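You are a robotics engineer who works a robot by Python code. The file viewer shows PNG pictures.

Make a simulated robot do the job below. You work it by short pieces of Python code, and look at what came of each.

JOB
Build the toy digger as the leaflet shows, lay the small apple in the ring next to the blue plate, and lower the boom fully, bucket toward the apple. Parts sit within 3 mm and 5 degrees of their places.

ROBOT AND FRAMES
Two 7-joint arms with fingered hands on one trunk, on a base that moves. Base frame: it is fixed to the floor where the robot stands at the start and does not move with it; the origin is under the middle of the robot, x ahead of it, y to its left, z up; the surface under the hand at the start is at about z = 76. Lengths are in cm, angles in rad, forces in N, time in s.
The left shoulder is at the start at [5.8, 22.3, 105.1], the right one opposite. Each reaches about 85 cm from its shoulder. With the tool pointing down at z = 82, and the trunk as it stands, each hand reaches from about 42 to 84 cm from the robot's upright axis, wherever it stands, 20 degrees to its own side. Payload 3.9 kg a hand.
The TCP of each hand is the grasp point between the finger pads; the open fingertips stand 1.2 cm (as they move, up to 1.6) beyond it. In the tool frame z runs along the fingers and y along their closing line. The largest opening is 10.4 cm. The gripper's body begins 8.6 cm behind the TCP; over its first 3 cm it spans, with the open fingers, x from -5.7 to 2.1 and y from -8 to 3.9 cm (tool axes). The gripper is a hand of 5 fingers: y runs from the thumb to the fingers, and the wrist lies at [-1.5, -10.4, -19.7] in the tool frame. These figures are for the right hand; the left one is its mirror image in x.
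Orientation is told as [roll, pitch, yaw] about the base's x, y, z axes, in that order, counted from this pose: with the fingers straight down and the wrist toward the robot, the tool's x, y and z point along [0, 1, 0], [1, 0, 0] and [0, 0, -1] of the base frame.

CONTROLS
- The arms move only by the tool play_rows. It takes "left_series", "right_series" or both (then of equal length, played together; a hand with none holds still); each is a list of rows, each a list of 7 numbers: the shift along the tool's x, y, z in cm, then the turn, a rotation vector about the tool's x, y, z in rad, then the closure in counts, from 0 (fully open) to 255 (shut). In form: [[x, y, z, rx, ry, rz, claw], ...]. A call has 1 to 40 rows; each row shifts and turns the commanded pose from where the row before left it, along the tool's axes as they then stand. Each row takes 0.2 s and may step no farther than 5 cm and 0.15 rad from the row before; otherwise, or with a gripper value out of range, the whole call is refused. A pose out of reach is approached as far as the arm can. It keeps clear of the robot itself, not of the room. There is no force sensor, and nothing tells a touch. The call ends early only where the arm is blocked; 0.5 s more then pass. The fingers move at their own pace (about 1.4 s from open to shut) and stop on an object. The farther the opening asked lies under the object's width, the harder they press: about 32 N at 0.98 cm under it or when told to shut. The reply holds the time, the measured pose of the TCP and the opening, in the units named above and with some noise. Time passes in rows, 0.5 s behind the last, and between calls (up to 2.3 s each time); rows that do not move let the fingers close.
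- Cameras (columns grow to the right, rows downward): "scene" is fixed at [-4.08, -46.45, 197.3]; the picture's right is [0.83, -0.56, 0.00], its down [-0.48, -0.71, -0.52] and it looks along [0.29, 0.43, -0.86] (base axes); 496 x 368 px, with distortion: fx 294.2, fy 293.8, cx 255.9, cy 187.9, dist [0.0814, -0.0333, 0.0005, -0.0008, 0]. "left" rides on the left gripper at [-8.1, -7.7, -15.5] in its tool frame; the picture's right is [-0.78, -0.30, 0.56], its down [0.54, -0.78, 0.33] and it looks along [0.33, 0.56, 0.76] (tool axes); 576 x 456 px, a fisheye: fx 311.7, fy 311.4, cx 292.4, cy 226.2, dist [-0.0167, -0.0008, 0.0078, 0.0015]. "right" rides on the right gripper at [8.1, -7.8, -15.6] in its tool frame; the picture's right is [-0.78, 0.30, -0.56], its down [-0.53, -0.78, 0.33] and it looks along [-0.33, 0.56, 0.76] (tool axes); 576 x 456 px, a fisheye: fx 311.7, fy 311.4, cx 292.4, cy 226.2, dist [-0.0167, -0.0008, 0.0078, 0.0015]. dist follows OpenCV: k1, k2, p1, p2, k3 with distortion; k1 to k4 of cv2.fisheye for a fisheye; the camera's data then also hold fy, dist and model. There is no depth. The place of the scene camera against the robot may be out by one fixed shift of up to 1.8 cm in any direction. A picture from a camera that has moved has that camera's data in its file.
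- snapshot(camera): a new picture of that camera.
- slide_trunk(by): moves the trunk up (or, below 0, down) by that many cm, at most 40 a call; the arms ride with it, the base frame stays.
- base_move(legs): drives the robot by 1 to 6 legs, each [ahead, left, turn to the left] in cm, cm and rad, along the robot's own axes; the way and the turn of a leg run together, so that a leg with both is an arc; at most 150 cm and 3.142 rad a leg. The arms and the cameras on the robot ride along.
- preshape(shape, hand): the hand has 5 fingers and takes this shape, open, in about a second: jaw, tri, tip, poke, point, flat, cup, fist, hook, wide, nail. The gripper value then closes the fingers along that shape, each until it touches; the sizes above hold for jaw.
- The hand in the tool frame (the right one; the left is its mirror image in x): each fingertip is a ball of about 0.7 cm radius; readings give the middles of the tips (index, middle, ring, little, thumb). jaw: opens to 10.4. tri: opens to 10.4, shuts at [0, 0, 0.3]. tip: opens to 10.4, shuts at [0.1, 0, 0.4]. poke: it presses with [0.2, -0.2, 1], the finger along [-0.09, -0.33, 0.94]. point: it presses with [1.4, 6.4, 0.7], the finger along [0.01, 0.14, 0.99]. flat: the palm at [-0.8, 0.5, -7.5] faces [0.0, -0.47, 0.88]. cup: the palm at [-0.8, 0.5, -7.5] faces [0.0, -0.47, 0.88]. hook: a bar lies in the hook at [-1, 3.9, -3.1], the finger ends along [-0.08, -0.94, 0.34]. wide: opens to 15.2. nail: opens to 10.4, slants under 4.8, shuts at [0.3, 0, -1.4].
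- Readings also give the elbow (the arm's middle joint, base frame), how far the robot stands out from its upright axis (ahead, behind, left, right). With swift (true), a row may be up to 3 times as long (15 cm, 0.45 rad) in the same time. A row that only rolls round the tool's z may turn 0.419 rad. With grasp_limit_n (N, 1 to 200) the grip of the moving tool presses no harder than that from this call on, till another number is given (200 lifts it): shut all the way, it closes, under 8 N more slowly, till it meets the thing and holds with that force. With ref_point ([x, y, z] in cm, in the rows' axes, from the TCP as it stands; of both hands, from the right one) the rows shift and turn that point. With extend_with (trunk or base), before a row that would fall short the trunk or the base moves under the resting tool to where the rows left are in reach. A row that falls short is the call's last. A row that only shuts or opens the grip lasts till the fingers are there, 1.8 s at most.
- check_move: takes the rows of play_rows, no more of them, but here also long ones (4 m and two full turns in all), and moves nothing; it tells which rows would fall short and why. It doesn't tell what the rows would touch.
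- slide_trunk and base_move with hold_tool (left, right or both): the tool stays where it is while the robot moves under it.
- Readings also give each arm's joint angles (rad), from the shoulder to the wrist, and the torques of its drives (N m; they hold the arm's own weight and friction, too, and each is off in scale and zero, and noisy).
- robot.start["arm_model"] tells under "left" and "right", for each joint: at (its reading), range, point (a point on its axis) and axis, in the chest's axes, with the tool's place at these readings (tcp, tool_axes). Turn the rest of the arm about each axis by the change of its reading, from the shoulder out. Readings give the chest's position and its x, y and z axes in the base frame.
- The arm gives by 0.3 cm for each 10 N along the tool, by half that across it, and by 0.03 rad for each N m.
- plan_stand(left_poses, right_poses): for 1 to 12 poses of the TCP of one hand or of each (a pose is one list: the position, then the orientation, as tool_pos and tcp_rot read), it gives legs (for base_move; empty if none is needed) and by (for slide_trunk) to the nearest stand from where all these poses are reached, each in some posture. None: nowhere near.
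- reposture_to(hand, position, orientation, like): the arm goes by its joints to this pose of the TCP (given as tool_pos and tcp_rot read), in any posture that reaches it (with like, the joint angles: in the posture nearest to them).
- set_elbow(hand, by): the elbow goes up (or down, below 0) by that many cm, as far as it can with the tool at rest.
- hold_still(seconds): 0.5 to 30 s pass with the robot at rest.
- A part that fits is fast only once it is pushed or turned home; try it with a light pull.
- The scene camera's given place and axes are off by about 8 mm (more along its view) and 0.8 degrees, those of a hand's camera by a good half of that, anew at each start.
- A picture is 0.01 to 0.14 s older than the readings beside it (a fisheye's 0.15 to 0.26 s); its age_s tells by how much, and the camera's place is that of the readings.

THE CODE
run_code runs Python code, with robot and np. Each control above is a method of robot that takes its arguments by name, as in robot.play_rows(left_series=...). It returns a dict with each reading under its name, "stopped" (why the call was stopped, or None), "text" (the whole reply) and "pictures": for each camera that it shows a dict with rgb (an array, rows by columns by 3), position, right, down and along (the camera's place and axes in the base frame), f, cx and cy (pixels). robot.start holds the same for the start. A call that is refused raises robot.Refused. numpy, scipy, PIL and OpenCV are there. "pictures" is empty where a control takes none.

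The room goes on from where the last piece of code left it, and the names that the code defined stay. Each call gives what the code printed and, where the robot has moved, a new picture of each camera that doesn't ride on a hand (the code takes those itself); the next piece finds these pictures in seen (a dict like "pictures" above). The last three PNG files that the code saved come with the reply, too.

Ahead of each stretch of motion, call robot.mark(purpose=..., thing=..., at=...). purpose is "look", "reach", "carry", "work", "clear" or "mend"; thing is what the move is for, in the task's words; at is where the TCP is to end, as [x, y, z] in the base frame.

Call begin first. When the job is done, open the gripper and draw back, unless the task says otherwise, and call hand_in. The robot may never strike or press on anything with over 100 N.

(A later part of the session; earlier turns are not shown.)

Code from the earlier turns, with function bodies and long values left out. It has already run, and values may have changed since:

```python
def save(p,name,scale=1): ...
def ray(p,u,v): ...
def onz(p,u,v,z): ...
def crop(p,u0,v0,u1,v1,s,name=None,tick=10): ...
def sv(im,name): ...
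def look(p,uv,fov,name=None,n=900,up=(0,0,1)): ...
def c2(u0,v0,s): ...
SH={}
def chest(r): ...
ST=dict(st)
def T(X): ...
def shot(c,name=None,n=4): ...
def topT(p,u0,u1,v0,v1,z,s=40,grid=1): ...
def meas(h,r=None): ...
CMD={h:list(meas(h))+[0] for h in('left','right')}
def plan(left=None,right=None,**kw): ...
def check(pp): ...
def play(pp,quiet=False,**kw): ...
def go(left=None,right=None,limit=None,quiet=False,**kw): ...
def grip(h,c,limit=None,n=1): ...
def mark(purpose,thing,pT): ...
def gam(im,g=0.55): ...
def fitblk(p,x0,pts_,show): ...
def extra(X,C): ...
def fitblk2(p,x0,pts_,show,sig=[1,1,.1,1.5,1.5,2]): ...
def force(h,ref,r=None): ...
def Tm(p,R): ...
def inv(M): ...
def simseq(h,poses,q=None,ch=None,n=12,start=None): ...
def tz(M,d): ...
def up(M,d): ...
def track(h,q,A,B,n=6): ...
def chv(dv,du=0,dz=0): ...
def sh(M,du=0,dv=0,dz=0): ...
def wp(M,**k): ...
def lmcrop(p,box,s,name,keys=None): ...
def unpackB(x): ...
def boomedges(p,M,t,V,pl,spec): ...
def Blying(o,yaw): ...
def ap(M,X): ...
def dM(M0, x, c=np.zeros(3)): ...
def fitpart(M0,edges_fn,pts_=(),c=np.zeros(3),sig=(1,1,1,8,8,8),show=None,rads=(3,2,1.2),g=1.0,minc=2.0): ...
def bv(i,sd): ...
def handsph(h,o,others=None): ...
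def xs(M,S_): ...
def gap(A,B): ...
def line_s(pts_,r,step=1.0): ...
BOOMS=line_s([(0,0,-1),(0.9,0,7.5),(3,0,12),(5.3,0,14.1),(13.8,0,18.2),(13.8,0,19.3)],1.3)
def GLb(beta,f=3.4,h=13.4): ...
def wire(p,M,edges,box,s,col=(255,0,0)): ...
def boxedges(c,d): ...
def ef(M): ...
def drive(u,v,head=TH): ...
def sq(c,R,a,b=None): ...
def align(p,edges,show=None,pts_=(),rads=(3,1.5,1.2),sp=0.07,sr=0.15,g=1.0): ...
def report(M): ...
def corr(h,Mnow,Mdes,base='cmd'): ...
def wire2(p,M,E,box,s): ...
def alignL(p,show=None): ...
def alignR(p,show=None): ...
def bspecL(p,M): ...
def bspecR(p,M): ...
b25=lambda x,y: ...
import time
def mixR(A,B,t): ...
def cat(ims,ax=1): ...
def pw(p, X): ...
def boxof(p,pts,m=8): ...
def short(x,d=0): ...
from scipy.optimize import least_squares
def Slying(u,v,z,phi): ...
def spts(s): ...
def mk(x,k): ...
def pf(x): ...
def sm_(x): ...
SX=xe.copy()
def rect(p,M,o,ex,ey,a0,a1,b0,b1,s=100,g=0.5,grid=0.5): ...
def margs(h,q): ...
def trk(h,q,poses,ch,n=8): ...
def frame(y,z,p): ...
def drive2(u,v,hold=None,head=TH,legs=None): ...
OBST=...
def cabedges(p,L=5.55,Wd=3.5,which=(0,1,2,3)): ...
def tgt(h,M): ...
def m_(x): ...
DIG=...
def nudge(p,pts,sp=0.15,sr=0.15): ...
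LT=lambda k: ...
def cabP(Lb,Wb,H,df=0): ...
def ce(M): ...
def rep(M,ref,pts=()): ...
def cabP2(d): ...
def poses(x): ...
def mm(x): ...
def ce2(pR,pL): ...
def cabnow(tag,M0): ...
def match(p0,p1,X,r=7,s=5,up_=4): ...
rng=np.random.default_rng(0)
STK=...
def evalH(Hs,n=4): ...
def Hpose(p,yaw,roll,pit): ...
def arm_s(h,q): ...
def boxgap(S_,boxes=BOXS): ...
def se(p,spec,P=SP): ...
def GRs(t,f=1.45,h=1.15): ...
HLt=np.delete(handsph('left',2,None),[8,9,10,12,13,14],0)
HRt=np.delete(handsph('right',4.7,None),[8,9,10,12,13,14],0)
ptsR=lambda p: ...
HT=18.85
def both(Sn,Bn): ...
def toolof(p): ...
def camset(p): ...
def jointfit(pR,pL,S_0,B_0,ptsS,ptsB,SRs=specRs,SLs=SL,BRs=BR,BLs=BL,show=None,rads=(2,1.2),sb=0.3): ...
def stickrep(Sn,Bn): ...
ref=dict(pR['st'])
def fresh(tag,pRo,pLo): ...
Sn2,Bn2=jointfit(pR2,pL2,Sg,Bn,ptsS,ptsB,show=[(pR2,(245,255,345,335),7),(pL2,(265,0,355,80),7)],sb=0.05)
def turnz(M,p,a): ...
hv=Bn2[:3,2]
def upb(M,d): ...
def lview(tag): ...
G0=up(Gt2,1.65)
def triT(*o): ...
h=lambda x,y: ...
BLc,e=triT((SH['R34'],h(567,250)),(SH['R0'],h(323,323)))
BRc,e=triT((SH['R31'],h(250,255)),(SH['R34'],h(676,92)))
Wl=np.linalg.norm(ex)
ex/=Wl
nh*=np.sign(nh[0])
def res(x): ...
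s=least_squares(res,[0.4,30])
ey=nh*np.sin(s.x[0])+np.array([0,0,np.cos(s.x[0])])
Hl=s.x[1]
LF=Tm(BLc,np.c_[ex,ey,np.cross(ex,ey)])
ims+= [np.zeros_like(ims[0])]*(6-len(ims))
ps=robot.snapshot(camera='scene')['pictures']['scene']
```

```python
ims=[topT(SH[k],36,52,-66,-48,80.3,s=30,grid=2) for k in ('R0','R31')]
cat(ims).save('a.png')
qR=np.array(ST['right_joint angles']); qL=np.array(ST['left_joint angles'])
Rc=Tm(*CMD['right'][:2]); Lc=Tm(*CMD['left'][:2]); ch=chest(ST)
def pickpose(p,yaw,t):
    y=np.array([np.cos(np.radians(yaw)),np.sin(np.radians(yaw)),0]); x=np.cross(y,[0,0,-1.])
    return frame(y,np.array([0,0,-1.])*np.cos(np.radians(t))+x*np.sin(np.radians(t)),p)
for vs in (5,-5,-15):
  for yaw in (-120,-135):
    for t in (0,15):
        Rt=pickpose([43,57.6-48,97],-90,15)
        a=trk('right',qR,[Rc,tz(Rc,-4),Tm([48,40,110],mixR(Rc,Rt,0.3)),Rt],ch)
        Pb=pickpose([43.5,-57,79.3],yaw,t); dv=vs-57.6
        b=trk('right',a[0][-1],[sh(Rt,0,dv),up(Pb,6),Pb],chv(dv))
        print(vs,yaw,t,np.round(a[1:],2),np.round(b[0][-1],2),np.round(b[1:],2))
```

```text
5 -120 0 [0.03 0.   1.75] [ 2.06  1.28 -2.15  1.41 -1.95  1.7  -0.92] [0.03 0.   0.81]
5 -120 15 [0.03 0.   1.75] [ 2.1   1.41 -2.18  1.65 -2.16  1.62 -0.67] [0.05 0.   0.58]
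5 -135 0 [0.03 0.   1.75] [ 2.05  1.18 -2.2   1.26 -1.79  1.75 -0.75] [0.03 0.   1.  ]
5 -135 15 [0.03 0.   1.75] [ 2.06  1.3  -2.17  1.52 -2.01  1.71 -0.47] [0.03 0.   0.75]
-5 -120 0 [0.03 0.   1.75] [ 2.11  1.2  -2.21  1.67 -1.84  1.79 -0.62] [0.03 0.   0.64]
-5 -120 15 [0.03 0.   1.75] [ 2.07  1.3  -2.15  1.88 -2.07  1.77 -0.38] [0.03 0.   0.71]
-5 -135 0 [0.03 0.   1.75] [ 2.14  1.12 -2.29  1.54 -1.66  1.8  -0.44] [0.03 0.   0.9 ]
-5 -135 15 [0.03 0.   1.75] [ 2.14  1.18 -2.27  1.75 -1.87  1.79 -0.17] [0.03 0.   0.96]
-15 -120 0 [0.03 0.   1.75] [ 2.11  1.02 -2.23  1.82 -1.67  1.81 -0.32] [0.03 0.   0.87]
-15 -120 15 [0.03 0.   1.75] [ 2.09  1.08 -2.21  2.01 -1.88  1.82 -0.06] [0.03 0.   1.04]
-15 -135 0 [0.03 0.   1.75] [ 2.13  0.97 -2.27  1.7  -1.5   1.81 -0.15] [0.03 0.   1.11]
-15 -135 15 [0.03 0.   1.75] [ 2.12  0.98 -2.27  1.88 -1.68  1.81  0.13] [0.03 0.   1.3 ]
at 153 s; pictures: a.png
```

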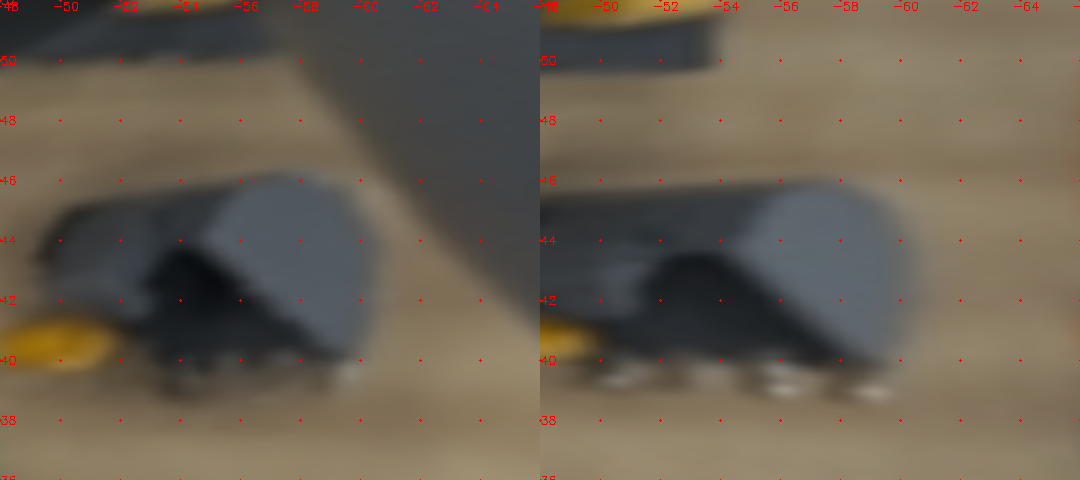

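```python
SFin=Bn2@Tm([13.81-1.39,0,HT],np.eye(3))
KF=SFin@Tm([10.25,0,SX[13]],np.eye(3)); print(np.round(KF[:3,3],2))
a10=np.radians(10)
GKR=frame([np.sin(a10)*-1*-1*-1,0,-np.cos(a10)],[0,1,0],[3.0,-1.3,-2.1])
def GKLf(tau,p=(3.9,0,-1.8)):
    t=np.radians(tau); z=np.array([-np.cos(t),0,-np.sin(t)]); return frame([0,-1,0],z,np.array(p)-0.35*z)
def hs(h,o): return np.delete(handsph(h,o,None),[8,9,10,12,13,14],0)
for tau in (0,20,35,50): print(tau,gap(xs(GKR,hs('right',5.6)),xs(GKLf(tau),hs('left',6))))
Rt=pickpose([43,57.6-48,97],-100,15)
qRt=trk('right',qR,[Rc,tz(Rc,-4),Tm([48,40,110],mixR(Rc,Rt,0.3)),Rt],ch)[0][-1]
GKL=GKLf(25); FL=KF@GKL
qLf=trk('left',qL,[Lc,sh(up(FL,4),-10,5),FL],ch); print(qLf); qLf=qLf[0][-1]
res=[]; t0=time.time()
while time.time()-t0<40:
    par=(rng.uniform(-30,40),rng.uniform(45,100),rng.uniform(-35,25)); p=[rng.uniform(38,48),rng.uniform(45,66),rng.uniform(88,102)]
    Hk=Hpose(p,*par); A=Hk@GKL; B=Hk@GKR
    r_=trk('right',qRt,[Rt,up(Rt,0),B],ch,3)
    if r_[2]>0.01 or margs('right',r_[0][-1]).min()<0.2: continue
    l=trk('left',qLf,[FL,A,tz(A,-7)],ch,2)
    if l[2]>0.01 or l[1]<0.15: continue
    res.append((l[3]+r_[3],np.round(p,1),np.round(par),np.round([l[1],r_[1],margs('right',r_[0][-1]).min()],2),np.round(A[:3,2],2),np.round(A[:3,1],2),np.round(B[:3,2],2),np.round(B[:3,1],2)))
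res.sort(key=lambda x:x[0]); print(len(res))
for x in res[:15]: print(np.round(x[0],2),*x[1:])
```

```text
[61.31 65.97 97.39]
0 (1.2, 12, 0)
20 (0.9, 12, 1)
35 (0.4, 12, 1)
50 (-0.0, 12, 2)
([array([ 0.95790754,  1.15690168, -0.5142131 ,  2.02183046,  1.71474015, -0.7839428 ,  1.01159632]), array([ 1.11642141,  0.80686433, -0.682415  ,  1.68137966,  1.54132273, -0.82123701,  0.91851087])], np.float64(0.18600320984846697), np.float64(2.9947849410256673e-05), np.float64(1.2552720820762306))
325
2.01 [ 46.4  45.6 101.7] [-28.  47. -12.] [0.46 0.03 0.37] [ 0.03 -0.91 -0.42] [ 0.61 -0.31  0.73] [-0.61  0.31 -0.73] [ 0.66 -0.3  -0.69]
2.13 [41.1 46.8 90.4] [-20.  48.  -7.] [0.29 0.03 0.59] [ 0.1  -0.93 -0.36] [ 0.63 -0.22  0.75] [-0.63  0.22 -0.75] [ 0.69 -0.29 -0.67]
2.18 [40.  48.1 95.9] [-16.  54.   3.] [0.3  0.03 0.43] [ 0.05 -0.97 -0.23] [ 0.57 -0.16  0.8 ] [-0.57  0.16 -0.8 ] [ 0.7  -0.42 -0.58]
2.2 [41.2 45.5 90.9] [-18.  73. -13.] [0.33 0.03 0.44] [ 0.32 -0.93 -0.18] [ 0.28 -0.09  0.96] [-0.28  0.09 -0.96] [ 0.93 -0.24 -0.29]
2.21 [46.  48.2 94.3] [-15.  64. -10.] [0.34 0.03 0.6 ] [ 0.29 -0.92 -0.25] [ 0.42 -0.11  0.9 ] [-0.42  0.11 -0.9 ] [ 0.87 -0.23 -0.43]
2.25 [ 42.1  49.6 101.3] [-18.  46.  -3.] [0.24 0.03 0.33] [ 0.06 -0.94 -0.33] [ 0.67 -0.21  0.72] [-0.67  0.21 -0.72] [ 0.64 -0.32 -0.69]
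2.29 [ 42.5  49.4 100.8] [ 4. 83. 11.] [0.32 0.03 0.44] [ 0.31 -0.95 -0.03] [0.12 0.01 0.99] [-0.12 -0.01 -0.99] [ 0.95 -0.29 -0.11]
2.34 [39.  48.6 93.3] [-25.  85. -20.] [0.32 0.03 0.31] [ 0.34 -0.94 -0.06] [ 0.07 -0.03  1.  ] [-0.07  0.03 -1.  ] [ 0.96 -0.25 -0.08]
2.34 [46.4 48.4 94.1] [-13.  54.   0.] [0.46 0.03 0.46] [ 0.14 -0.96 -0.25] [ 0.57 -0.13  0.81] [-0.57  0.13 -0.81] [ 0.74 -0.34 -0.57]
2.4 [41.9 52.9 97.9] [-29.  71. -19.] [0.29 0.03 0.54] [ 0.23 -0.95 -0.22] [ 0.28 -0.16  0.95] [-0.28  0.16 -0.95] [ 0.89 -0.31 -0.32]
2.4 [44.5 46.7 98.2] [-20.  50.  -1.] [0.44 0.03 0.37] [ 0.02 -0.96 -0.28] [ 0.61 -0.21  0.77] [-0.61  0.21 -0.77] [ 0.66 -0.4  -0.64]
2.4 [42.1 46.6 98.6] [-22.  81. -21.] [0.19 0.03 0.44] [ 0.41 -0.9  -0.11] [ 0.15 -0.06  0.99] [-0.15  0.06 -0.99] [ 0.97 -0.17 -0.16]
2.4 [40.2 52.2 99.1] [-30.  73. -17.] [0.27 0.03 0.49] [ 0.19 -0.96 -0.2 ] [ 0.26 -0.15  0.95] [-0.26  0.15 -0.95] [ 0.89 -0.36 -0.3 ]
2.41 [43.3 51.3 96.2] [-12.  88. -11.] [0.35 0.03 0.49] [ 0.41 -0.91 -0.02] [ 0.04 -0.01  1.  ] [-0.04  0.01 -1.  ] [ 0.98 -0.18 -0.04]
2.41 [44.8 55.6 99.9] [-3. 69. -1.] [0.22 0.03 0.47] [ 0.37 -0.92 -0.16] [ 0.36 -0.02  0.93] [-0.36  0.02 -0.93] [ 0.91 -0.2  -0.36]
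at 153 s; pictures: none, as the robot has not moved
```

```python
mark('clear','stick',Rt[:3,3])
r=go(right=[wp(sh(G0,*(-hv*1.95)),v=0.4)])
r=grip('right',170,n=1)
b=lview('57')
Hk=Hpose([43,50,96],-15,62,-5); Ltrav=up(tz(Hk@GKL,-11),1.5)
Rc=Tm(*CMD['right'][:2]); Lc=Tm(*CMD['left'][:2])
wr=[wp(tz(Rc,-3.5),v=1.6),wp(Tm([52,45,112],mixR(Rc,Rt,0.12))),wp(Tm([45,28,106],mixR(Rc,Rt,0.55))),wp(Rt,c=60)]
wl=[wp(Ltrav,c=90)]
pp=plan(left=wl,right=wr); check(pp)
ENV=np.vstack([xs(Bn2,BOOMS),DIG,[[56.5,43.3,85.5,4]],xs(SFin,STK),OBST])
for a,b in zip(pp['left'],pp['right']):
    A=Tm(a[0],a[1]); B=Tm(b[0],b[1])
    print(np.round(a[0],1),np.round(b[0],1),gap(xs(A,HLt),xs(B,HRt))[0],gap(xs(A,HLt),ENV)[0],gap(xs(B,HRt),ENV)[0])
print(np.round(xs(Ltrav,hs('left',6.7))[:,0].max(),1),np.round(xs(Rt,hs('right',8))[:,0].max(),1))
```

```text
t 153.5 stopped None base [-6.04, 57.25, 0.123] chest [-3.83, 57.94, 104.99]
right T [ 61.26  57.1  106.76] rpyT [23.3  1.1 -1.2] open 1.57 q [1.836, 0.354, -1.033, 1.452, -1.969, 1.527, -1.97] elbT [ 38.  26. 108.]
  err [-0.05  0.26  0.05] [ 0.33  0.25 -0.07] tq [15.26, 0.44, 4.49, 0.04, -0.31, 0.6, -0.31]
t 155.3 stopped None base [-6.04, 57.25, 0.123] chest [-3.91, 57.97, 105.01]
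right T [ 61.31  57.15 106.57] rpyT [23.1  1.2 -1.2] open 3.47 q [1.836, 0.354, -1.035, 1.45, -1.967, 1.531, -1.97] elbT [ 38.  26. 108.]
  err [ 0.01  0.32 -0.14] [ 0.16  0.36 -0.07] tq [16.8, -0.98, 5.49, 0.13, -0.41, -0.59, -0.14]
boom px [[-0.5  2. ]
 [ 1.8  2.5]] stick px [[11.  18.2]
 [11.  15. ]] per cm down [[7.  8.4]
 [6.3 7.8]]
[20, 20] every row is in reach
left fingertips at the last pose, as now bent (base frame): [[35.4, 68.5, 102.1], [36.8, 69.1, 101.4], [34.6, 75.4, 99.2], [35.2, 76.5, 98.8], [33.6, 69.2, 97.2]]
right fingertips at the last pose, as now bent (base frame): [[42.4, 12.5, 96.6], [40.7, 12.5, 96.1], [37.8, 15.8, 101.5], [36.5, 16.1, 101.8], [41.8, 17.4, 96.5]]
[49.9 72.9 97. ] [ 61.3  56.7 107.1] 15.1 9.4 0.6
[49.6 72.5 97.1] [ 61.3  56.2 108.1] 15.7 9.5 0.9
[49.2 72.  97.3] [ 60.9  55.3 109.4] 16.7 9.7 1.6
[48.8 71.6 97.4] [ 59.4  53.3 110.3] 18.0 9.9 2.5
[48.4 71.1 97.6] [ 56.9  50.5 110.9] 19.8 10.0 5.1
[48.  70.6 97.7] [ 54.3  47.6 111.5] 21.8 10.1 8.2
[47.6 70.1 97.8] [ 52.2  44.8 111.5] 23.9 10.3 10.4
[47.2 69.6 98. ] [ 50.7  41.9 110.9] 25.9 10.6 12.0
[46.8 69.2 98.1] [ 49.5  39.  109.9] 27.7 10.8 12.3
[46.4 68.7 98.2] [ 48.3  36.1 108.9] 29.3 11.1 10.0
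[46.  68.2 98.4] [ 47.2  33.2 107.8] 31.0 11.4 7.8
[45.7 67.7 98.5] [ 46.   30.4 106.8] 32.9 11.8 6.6
[45.3 67.2 98.7] [ 45.1  27.4 105.7] 34.8 12.2 5.5
[44.9 66.8 98.8] [ 44.6  24.5 104.3] 36.7 12.6 5.2
[44.5 66.3 98.9] [ 44.3  21.5 102.8] 37.7 13.0 5.8
[44.1 65.8 99.1] [ 44.   18.5 101.4] 37.9 13.4 6.7
[43.7 65.3 99.2] [43.6 15.6 99.9] 38.1 13.9 7.7
[43.3 64.8 99.3] [43.3 12.6 98.5] 38.6 14.0 8.8
[43.  64.5 99.4] [43.1 10.4 97.4] 39.2 14.0 8.7
[42.9 64.4 99.5] [43.   9.6 97. ] 39.5 14.0 8.6
47.1 48.6
at 155 s; pictures: scene, a.png
```

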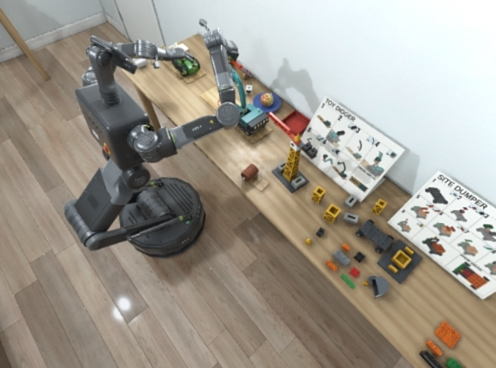

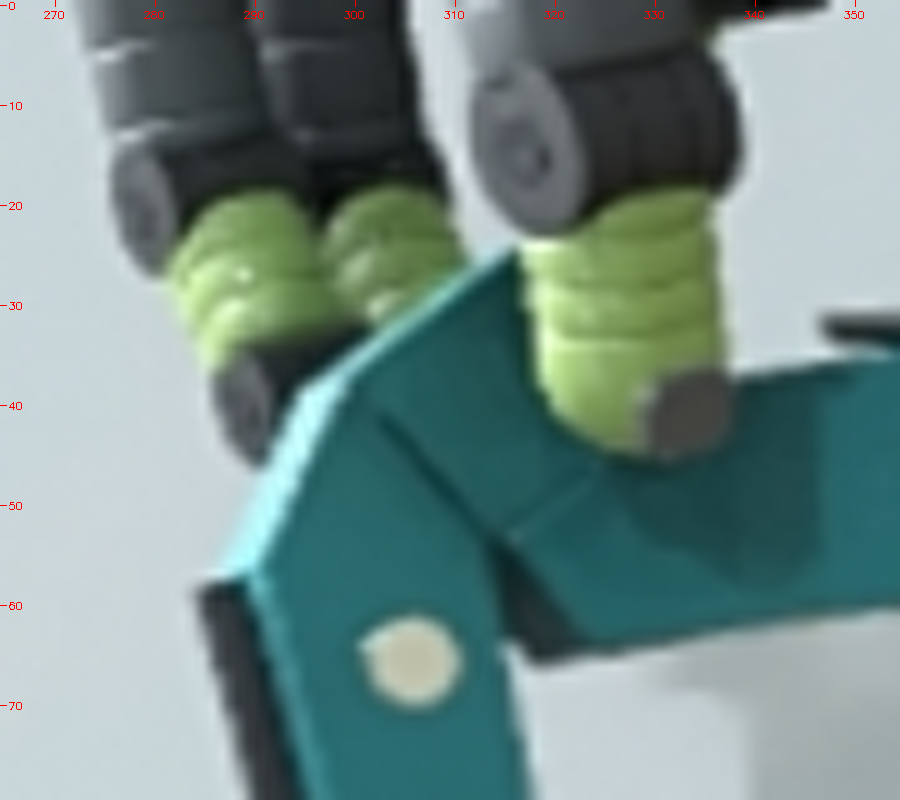

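```python
pR57=shot('right','R57')
wr=[wp(tz(Rc,-4.6),v=1.8),wp(Tm([52,45,112.5],mixR(Rc,Rt,0.12))),wp(Tm([44.5,28,106],mixR(Rc,Rt,0.55))),wp(Rt,c=60)]
pp=plan(left=wl,right=wr)
r=play(pp)
pL=shot('left','L58'); pR=shot('right','R58'); save(pL,'a.png',2); save(pR,'b.png',2)
```

```text
t 160.4 stopped None base [-6.04, 57.25, 0.123] chest [-4.13, 57.92, 105.41]
left T [42.92 64.6  99.45] rpyT [-60.7 -61.9 -13.7] open 6.67 q [0.7, 1.08, -0.759, 2.26, 0.667, 0.248, 0.955] elbT [ 16. 108.  91.]
right T [43.05  9.79 96.86] rpyT [ 14.3   0.1 -99.8] open 8.2 q [2.505, 1.346, -2.054, 2.039, -1.965, 2.025, -0.848] elbT [ 14.   4. 110.]
  err [ 0.03  0.24 -0.03] [-0.32  0.15  0.25] tq [8.15, 7.23, 5.14, 3.01, 0.08, 0.81, 0.07]
  err [ 0.05  0.19 -0.14] [0.17 0.66 0.18] tq [7.55, -9.1, 5.68, -1.78, -0.6, 0.32, -0.08]
at 160 s; pictures: scene, a.png, b.png
```

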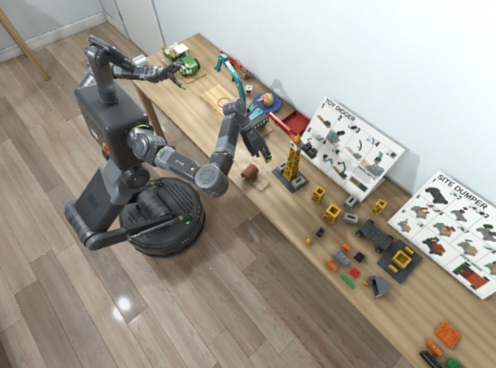

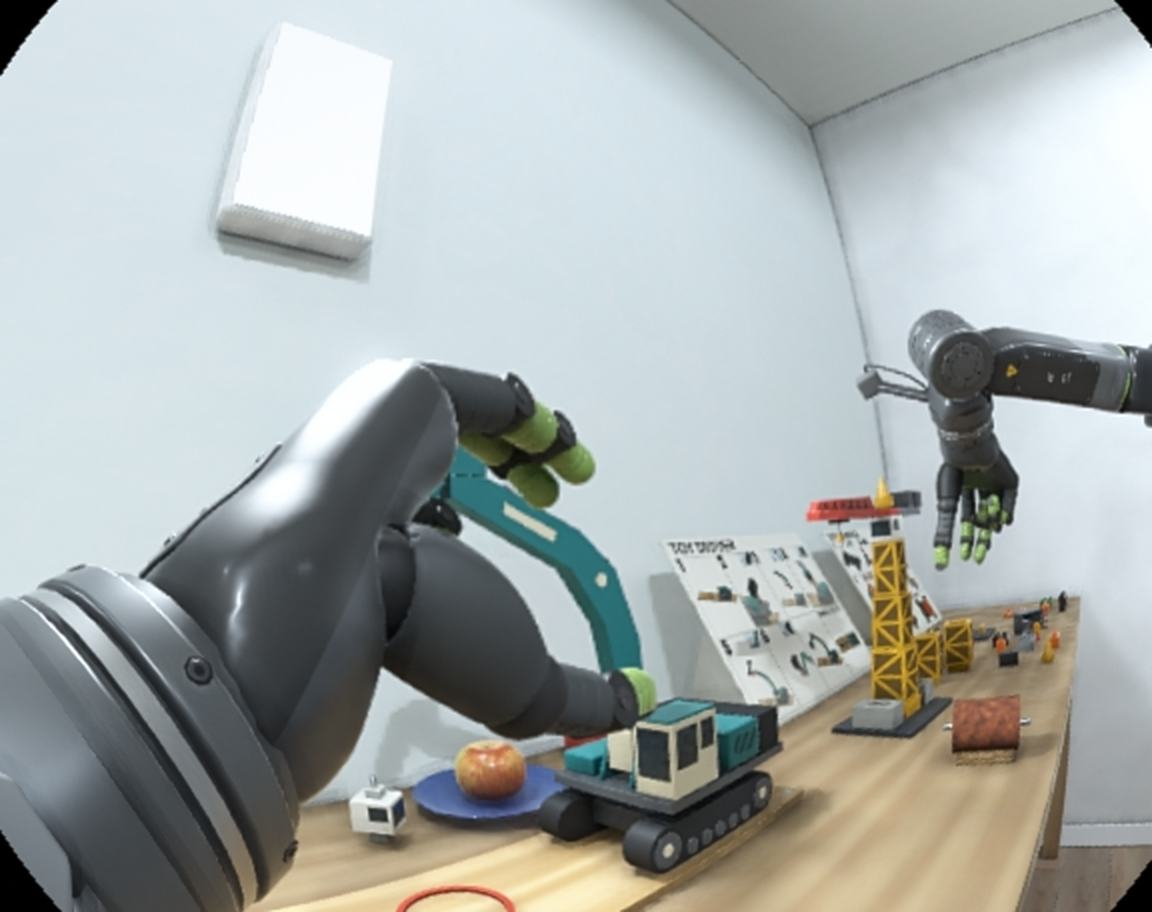

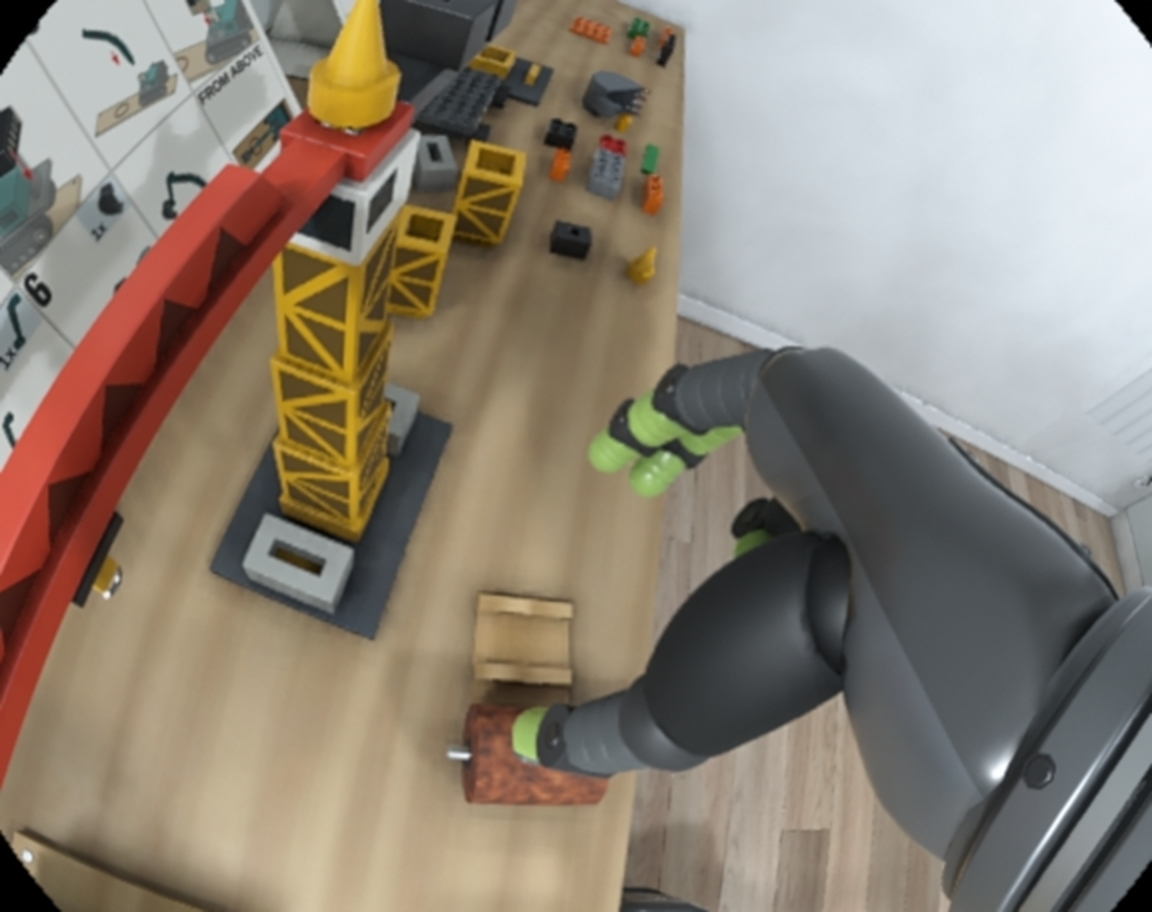

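```python
mark('reach','bucket',[43.5,-57,79.3])
r=drive2(1.0,1.0)
pL=shot('left','L59'); pR=shot('right','R59'); save(pR,'b.png',2)
sv(topT(pR,34,54,-68,-44,80.3,s=45,grid=2),'a.png')
```

```text
t 163.9 stopped None base [0.72, 1.07, 0.125] chest [2.88, 1.25, 105.38]
left T [42.94  7.53 99.6 ] rpyT [-60.7 -61.8 -13.8] open 6.67 q [0.7, 1.082, -0.759, 2.26, 0.667, 0.248, 0.955] elbT [16. 52. 91.]
right T [ 43.13 -47.22  96.88] rpyT [ 14.7   0.3 -99.9] open 8.2 q [2.505, 1.349, -2.053, 2.04, -1.967, 2.021, -0.848] elbT [ 14. -53. 111.]
base T [0.85 0.97 0.  ] 0.16197243913529003 None
at 164 s; pictures: scene, b.png, a.png
```

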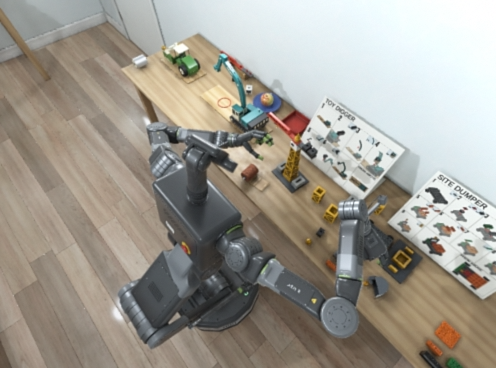

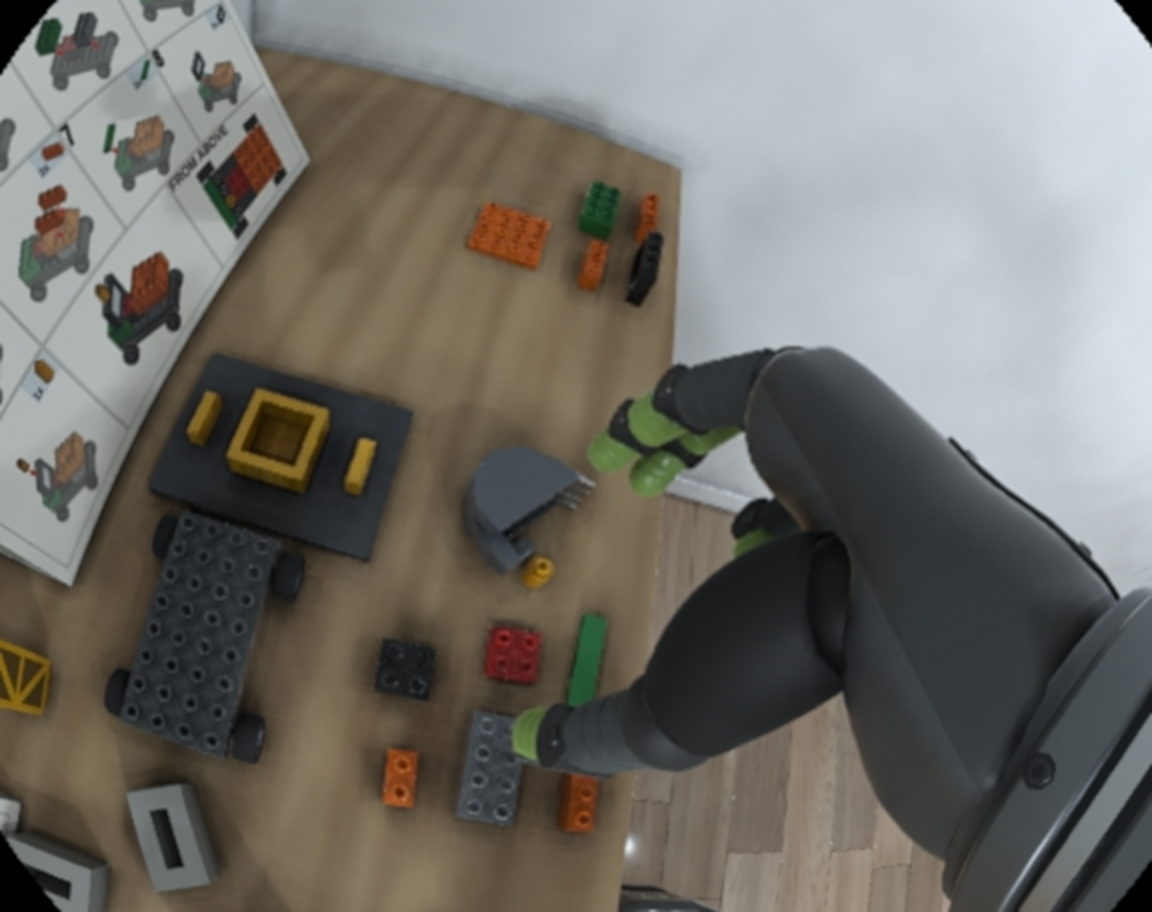

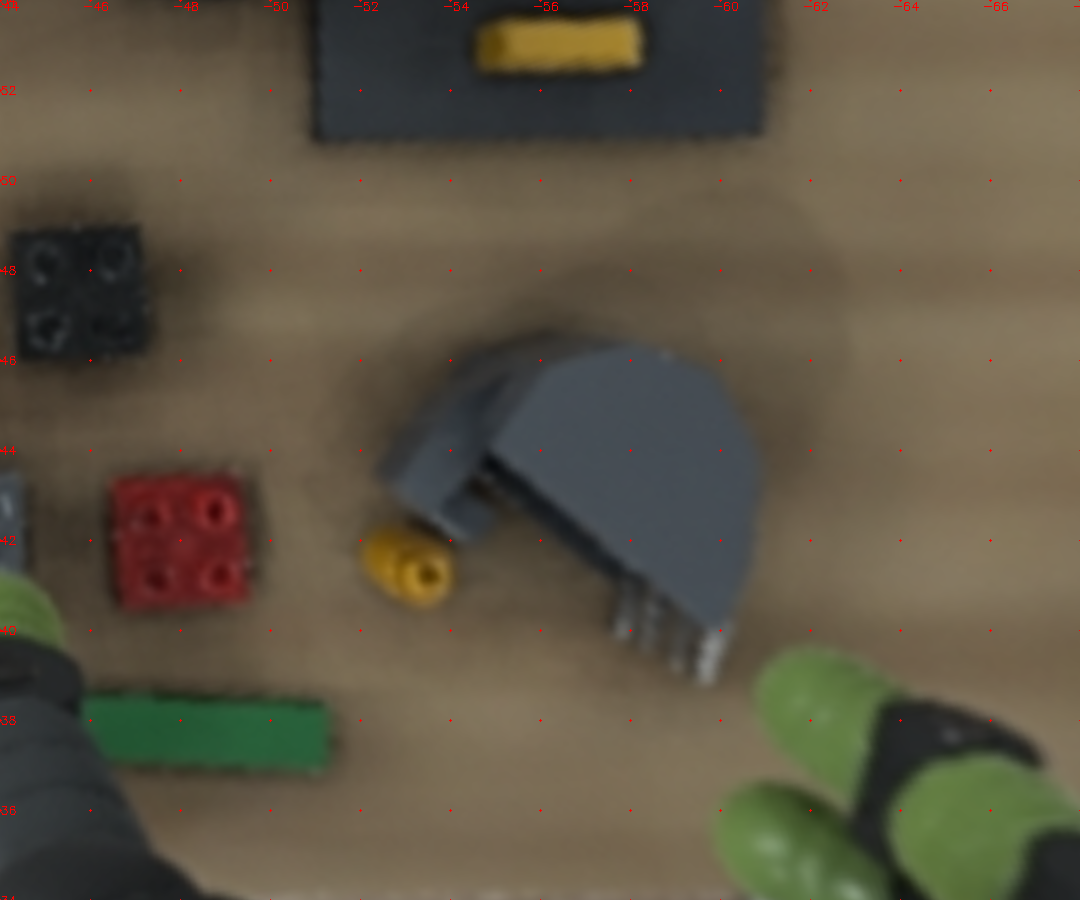

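```python
pR=shot('right','R60',n=8)
im=crop(pR,225,215,305,300,13); im=np.array(im).astype(float)
sv(np.clip((im/255)**0.7*330,0,255).astype(np.uint8),'a.png')
im=np.array(crop(SH['R32b'],278,3,330,45,18)).astype(float); sv(np.clip((im/255)**0.7*330,0,255).astype(np.uint8),'b.png')
print(np.round(T(pR['position']),1))
```

```text
[ 48.4 -40.9 113.4]
at 164 s; pictures: a.png, b.png
```

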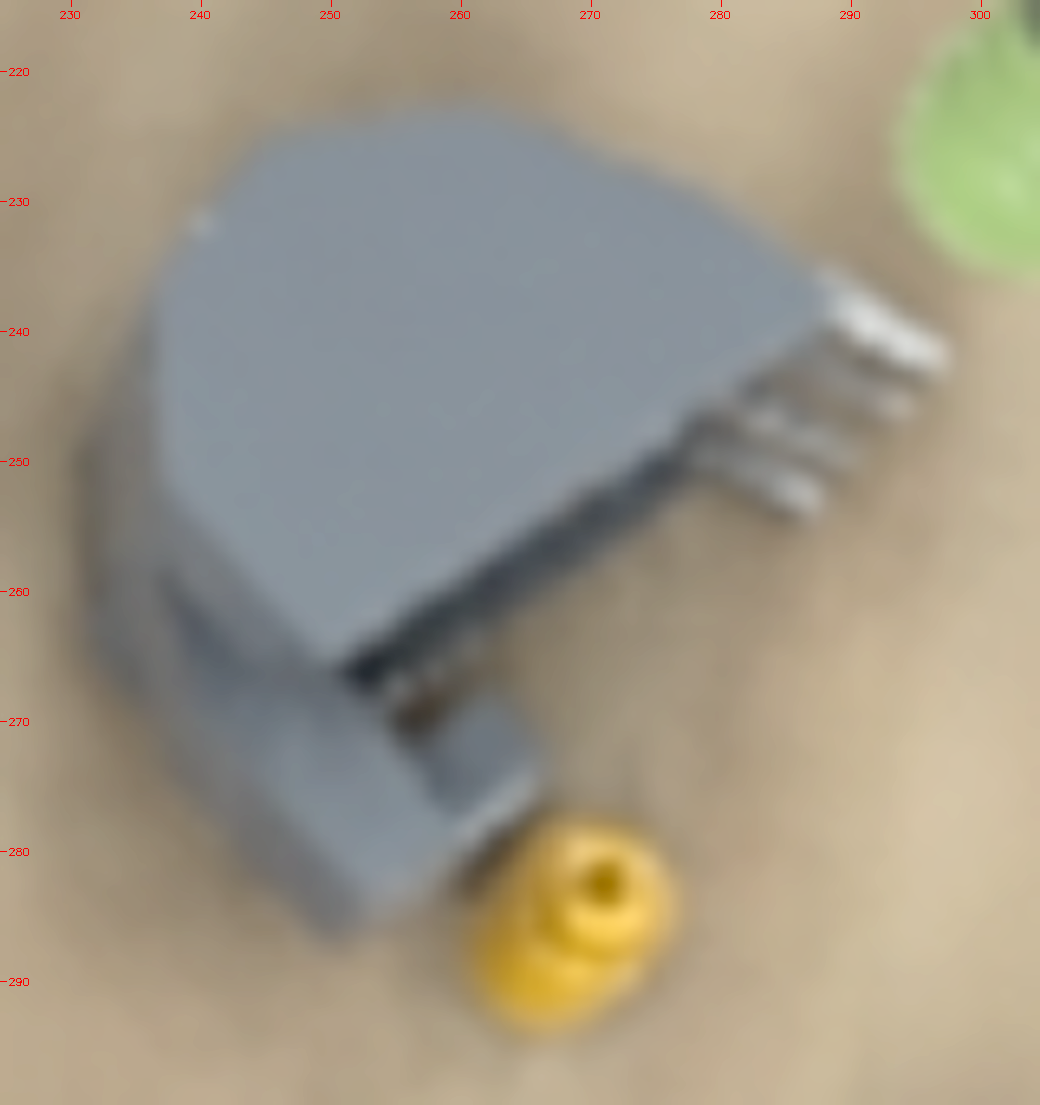

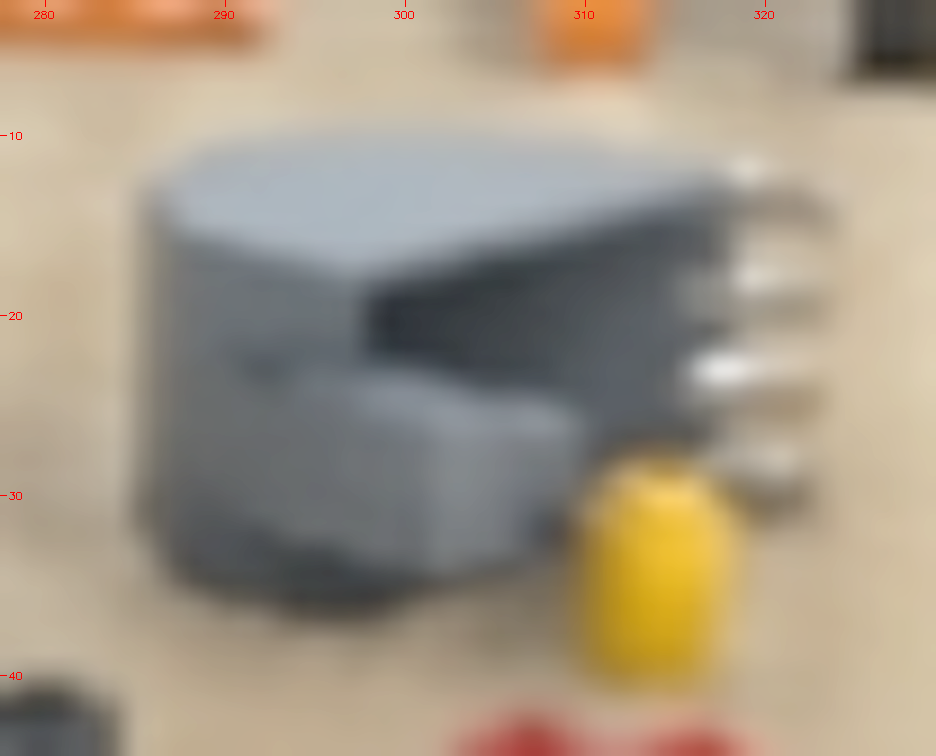

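```python
def kpts(s):
    w,wl,p1f,p2f,p2h,p3f,p3h,p4f,p4h,p5f,p5h,p6h,lf,lh,l0,pf_,pl_=s
    D={}
    for sd,sg in (('r',-1),('l',1)):
        for i,(f,h_) in enumerate([(0,0),(p1f,0),(p2f,p2h),(p3f,p3h),(p4f,p4h),(p5f,p5h),(0,p6h)]): D['P%d'%i+sd]=(f,sg*w,h_)
        D['LT'+sd]=(lf,sg*wl,lh); D['LB'+sd]=(lf,sg*wl,l0); D['LU'+sd]=(0,sg*wl,l0); D['LV'+sd]=(0.3,sg*wl,lh)
        for a,sa in (('F',1),('B',-1)):
            D['g'+a+'0'+sd]=(pf_+sa*.42,sg*.42,l0); D['g'+a+'1'+sd]=(pf_+sa*.42,sg*.42,l0-pl_)
    return {k:np.array(v,float) for k,v in D.items()}
o60=c2(225,215,13); o32=c2(278,3,18)
KO=[('R60',o60,dict(P0r=(333,672),P1r=(168,492),P2r=(152,320),P3r=(262,140),P4r=(480,102),P5r=(700,188),P6r=(848,298),LTr=(372,918),LTl=(330,948),LBr=(465,835),P1l=(92,640),P2l=(75,480),gF1r=(497,693),gB1r=(545,765))),
('R32b',o32,dict(P0r=(362,275),P1r=(190,235),P6r=(735,180),P0l=(362,612),LTr=(435,422),LTl=(432,575)))]
x0=np.array([44,-54.85,77.9,np.arctan2(-.63,.78), 2.2,.9,2.4,3.8,-1.1,4.3,-3.1,3.6,-4.7,1.75,-6,-6.5,-1.9,1,0,-1.2,1.1, 0,0,0])
def mkK(x,k):
    M=Slying(*x[:4]); return sh(M,*x[21:24]) if k=='R32b' else M
def pf(x):
    P=kpts(x[4:21]); out=[]
    for k,o,d in KO:
        M=mkK(x,k)
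        for n,uv in d.items(): out.append((pw(SH[k],ap(M,P[n]))-np.array(o(*uv)))/0.6)
    out.append([(x[2]-x[4]-75.72)/0.1,(x[5]-0.9)/0.15,x[18]/0.2]); out.append(x[21:24]/0.25)
    return np.concatenate(out)
sol=least_squares(pf,x0); KX=sol.x; print(np.round(KX,2),np.std(sol.fun))
def kwire(KP):
    E=[]
    for sd in 'rl':
        for i in range(7): E.append((KP['P%d'%i+sd],KP['P%d'%((i+1)%7)+sd]))
        for a,b in (('LT','LB'),('LB','LU'),('LT','LV'),('gF0','gF1'),('gB0','gB1'),('gF1','gB1')): E.append((KP[a+sd],KP[b+sd]))
    for a in ['P%d'%i for i in range(7)]+['LT','LB','gF1','gB1']: E.append((KP[a+'r'],KP[a+'l']))
    return E
KP=kpts(KX[4:21]); KW=kwire(KP); K0=Slying(*KX[:4])
cat([wire(pR,K0,KW,(225,215,305,300),9),wire(SH['R32b'],mkK(KX,'R32b'),KW,(278,3,330,45),14)]).save('a.png')
print('yellow',T(onz(pR,*o60(603,885),78.0)))
```

```text
[ 43.86 -54.97  77.76  -0.65   2.01   0.86   2.35   3.78  -0.91   4.59  -3.02   3.68  -5.11   1.7   -6.33  -6.74  -1.7    0.76  -0.39  -1.22   1.4    0.16
  -0.1    0.19] 0.6554544991753257
yellow [ 40.70734247 -54.39272548  78.        ]
at 164 s; pictures: a.png
```

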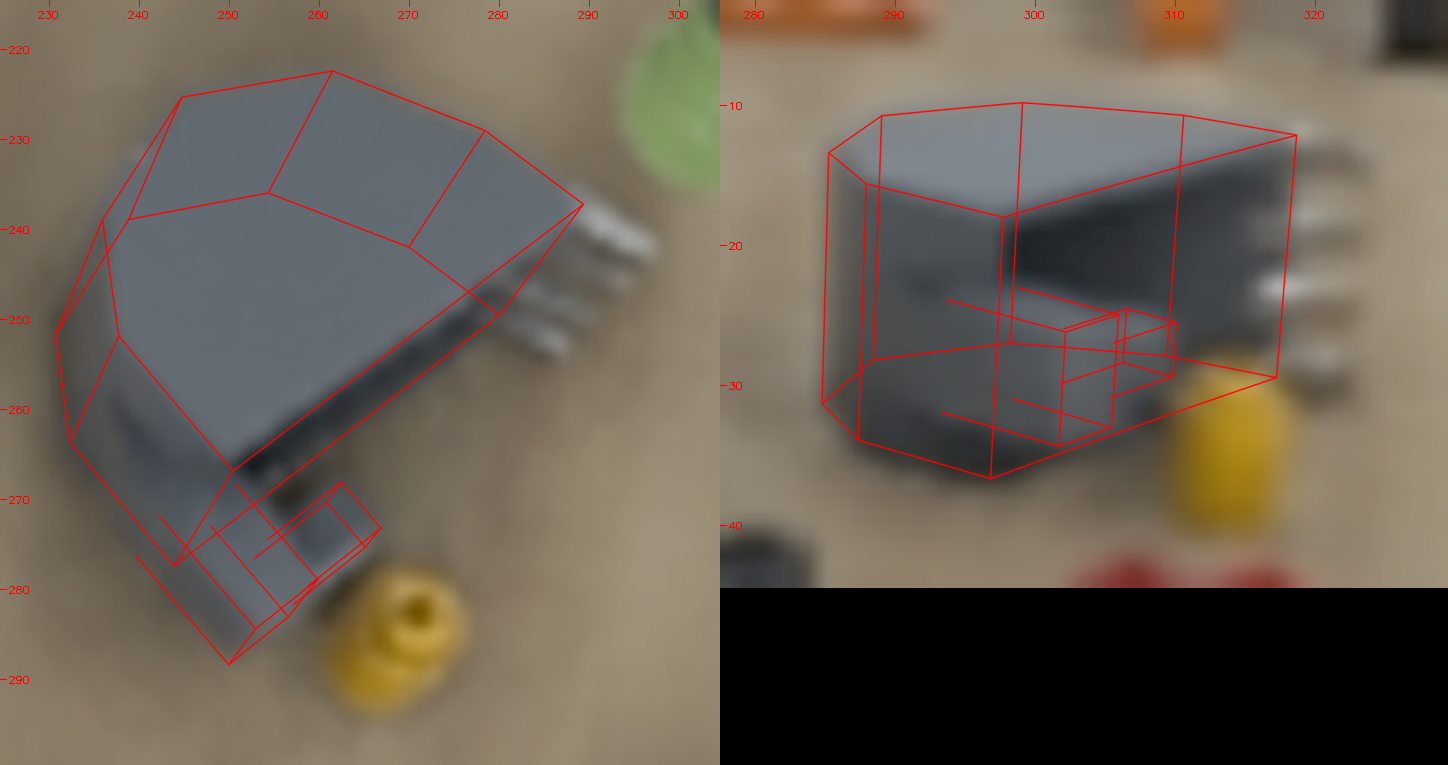

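```python
GKR=frame([0.19,0,-0.98],[0,1,0],[0.9,-0.6,-2.8])
Pb=K0@GKR; print(np.round(Pb,2))
Rc=Tm(*CMD['right'][:2])
Pre=up(Pb,5.0)
pp=plan(right=[wp(Tm([42.9,-55,89],mixR(Rc,Pre,0.6)),c=25),wp(Pre,c=25,v=2.5)]); check(pp)
pp2=plan(right=[wp(Tm([42.9,-55,89],mixR(Rc,Pre,0.6)),c=25),wp(Pre,c=25,v=2.5),wp(Pb),wp(up(Pb,8))]); check(pp2)
```

```text
[[  0.9   -0.44   0.    42.89]
 [ -0.44  -0.9    0.   -57.75]
 [  0.     0.    -1.    78.36]
 [  0.     0.     0.     1.  ]]
[8] every row is in reach
right fingertips at the last pose, as now bent (base frame): [[48.8, -56.6, 82.8], [47.0, -56.1, 82.8], [47.3, -50.5, 88.7], [46.3, -49.9, 89.4], [51.0, -47.4, 82.9]]
[11] every row is in reach
right fingertips at the last pose, as now bent (base frame): [[48.8, -56.6, 85.8], [47.1, -56.1, 85.8], [47.4, -50.5, 91.7], [46.3, -49.9, 92.4], [51.0, -47.4, 85.8]]
at 164 s; pictures: scene
```

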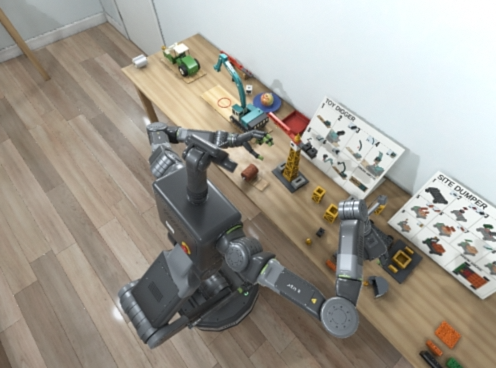

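```python
mark('reach','bucket',Pb[:3,3])
r=play(pp)
pR=shot('right','R61'); pR=shot('right','R61',n=6)
b=boxof(pR,[ap(K0,e[0]) for e in KW],40); print(b)
im=wire(pR,K0,KW,b,6); sv(gam(im,0.8),'a.png'); print(ST['right_fingertips'])
```

```text
t 165.8 stopped None base [0.71, 1.07, 0.125] chest [2.72, 1.28, 105.82]
right T [ 42.65 -57.47  83.18] rpyT [  -0.6   -0.2 -116. ] open 9.64 q [2.183, 1.292, -2.194, 1.574, -1.946, 1.803, -0.897] elbT [ 17. -52. 109.]
  err [-0.23  0.28 -0.18] [0.1  0.59 0.22] tq [9.71, -6.05, 5.87, -0.57, -0.67, 0.47, -0.05]
[162, 205, 342, 399]
[[0.87, 5.46, 0.41], [-0.93, 5.35, 0.45], [-2.53, -0.67, -5.45], [-3.69, -0.87, -6.17], [0.02, -5.49, 0.27]]
at 166 s; pictures: scene, a.png
```

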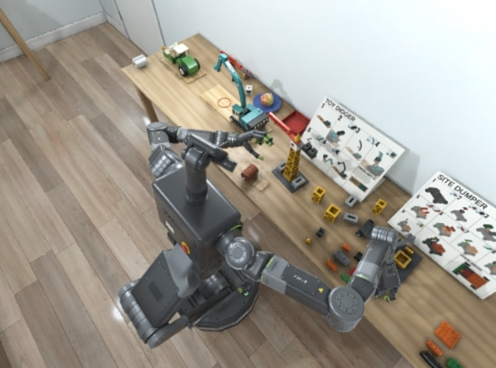

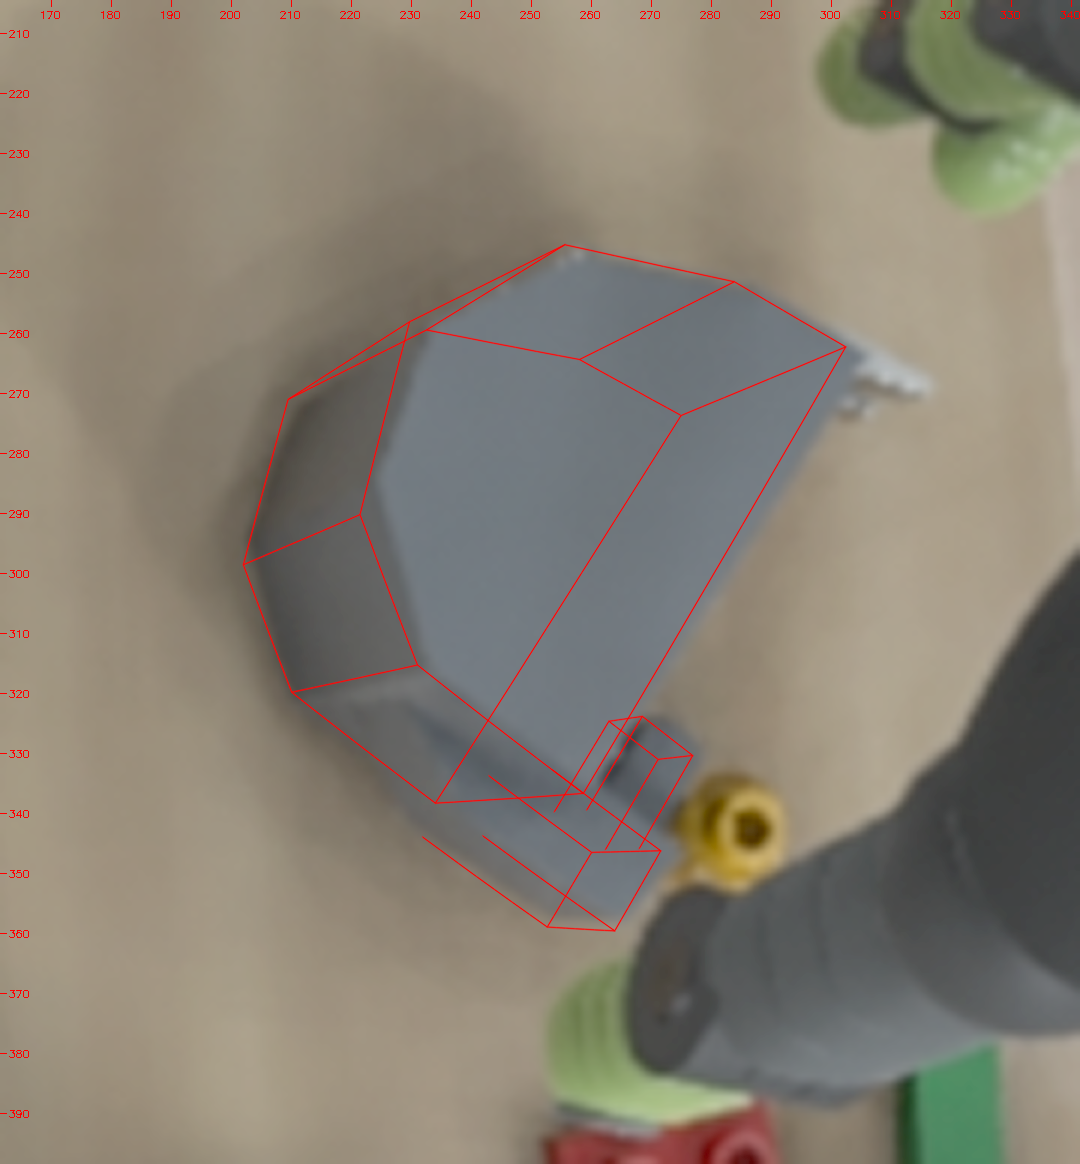

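```python
o61=c2(162,205,6)
KO=KO[:2]+[('R61',o61,dict(P0r=(583,788),P1r=(425,655),P2r=(374,482),P3r=(428,335),P4r=(565,250),P5r=(735,283),P6r=(862,352),P1l=(298,685),P2l=(252,555),P3l=(296,403),LTr=(620,922),LBr=(686,832),gF1r=(660,713),gB1r=(703,750),gF0r=(605,785)))]
def mkK(x,k):
    M=Slying(*x[:4]); return sh(M,*x[21:24]) if k=='R32b' else sh(M,*x[24:27]) if k=='R60' else M
def pf(x):
    P=kpts(x[4:21]); out=[]
    for k,o,d in KO:
        M=mkK(x,k)
        for n,uv in d.items(): out.append((pw(SH[k],ap(M,P[n]))-np.array(o(*uv)))/0.6)
    out.append([(x[2]-x[4]-75.72)/0.1,(x[5]-0.9)/0.15]); out.append(x[21:27]/0.2)
    return np.concatenate(out)
sol=least_squares(pf,np.r_[KX,0,0,0]); KX=sol.x; print(np.round(KX,2),np.std(sol.fun))
KP=kpts(KX[4:21]); KW=kwire(KP); K0=Slying(*KX[:4])
sv(gam(wire(pR,K0,KW,(190,230,330,375),7),0.8),'a.png')
Pb=K0@GKR
print(np.round([ap(GKR,np.array(t)) for t in [(0.87,5.46,.41),(-.93,5.35,.45),(0,-5.49,.27),(0.85,4.25,.41),(-.9,4.25,.45),(0,-4.3,.27)]],2))
def toolp(p):
    s=p['st']; return Tm(*meas(p['cam'],s)[:2])
print(np.round(toolp(pR)[:3,3],2),np.round(Pb[:3,3],2))
```

```text
[ 43.88 -55.03  77.83  -0.68   2.05   0.85   2.3    3.8   -0.99   4.45  -2.85   3.75  -4.88   1.83  -6.2   -6.73  -1.79   0.63  -0.73  -1.29   1.18   0.21
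  -0.09   0.1    0.12   0.14   0.08] 0.9505594042933477
[[ 2.79 -0.19 -7.99]
 [ 1.01 -0.15 -8.23]
 [-0.14 -0.33  2.59]
 [ 2.54 -0.19 -6.81]
 [ 0.83 -0.15 -7.14]
 [ 0.08 -0.33  1.42]]
[ 42.65 -57.47  83.18] [ 42.82 -57.78  78.43]
at 166 s; pictures: a.png
```

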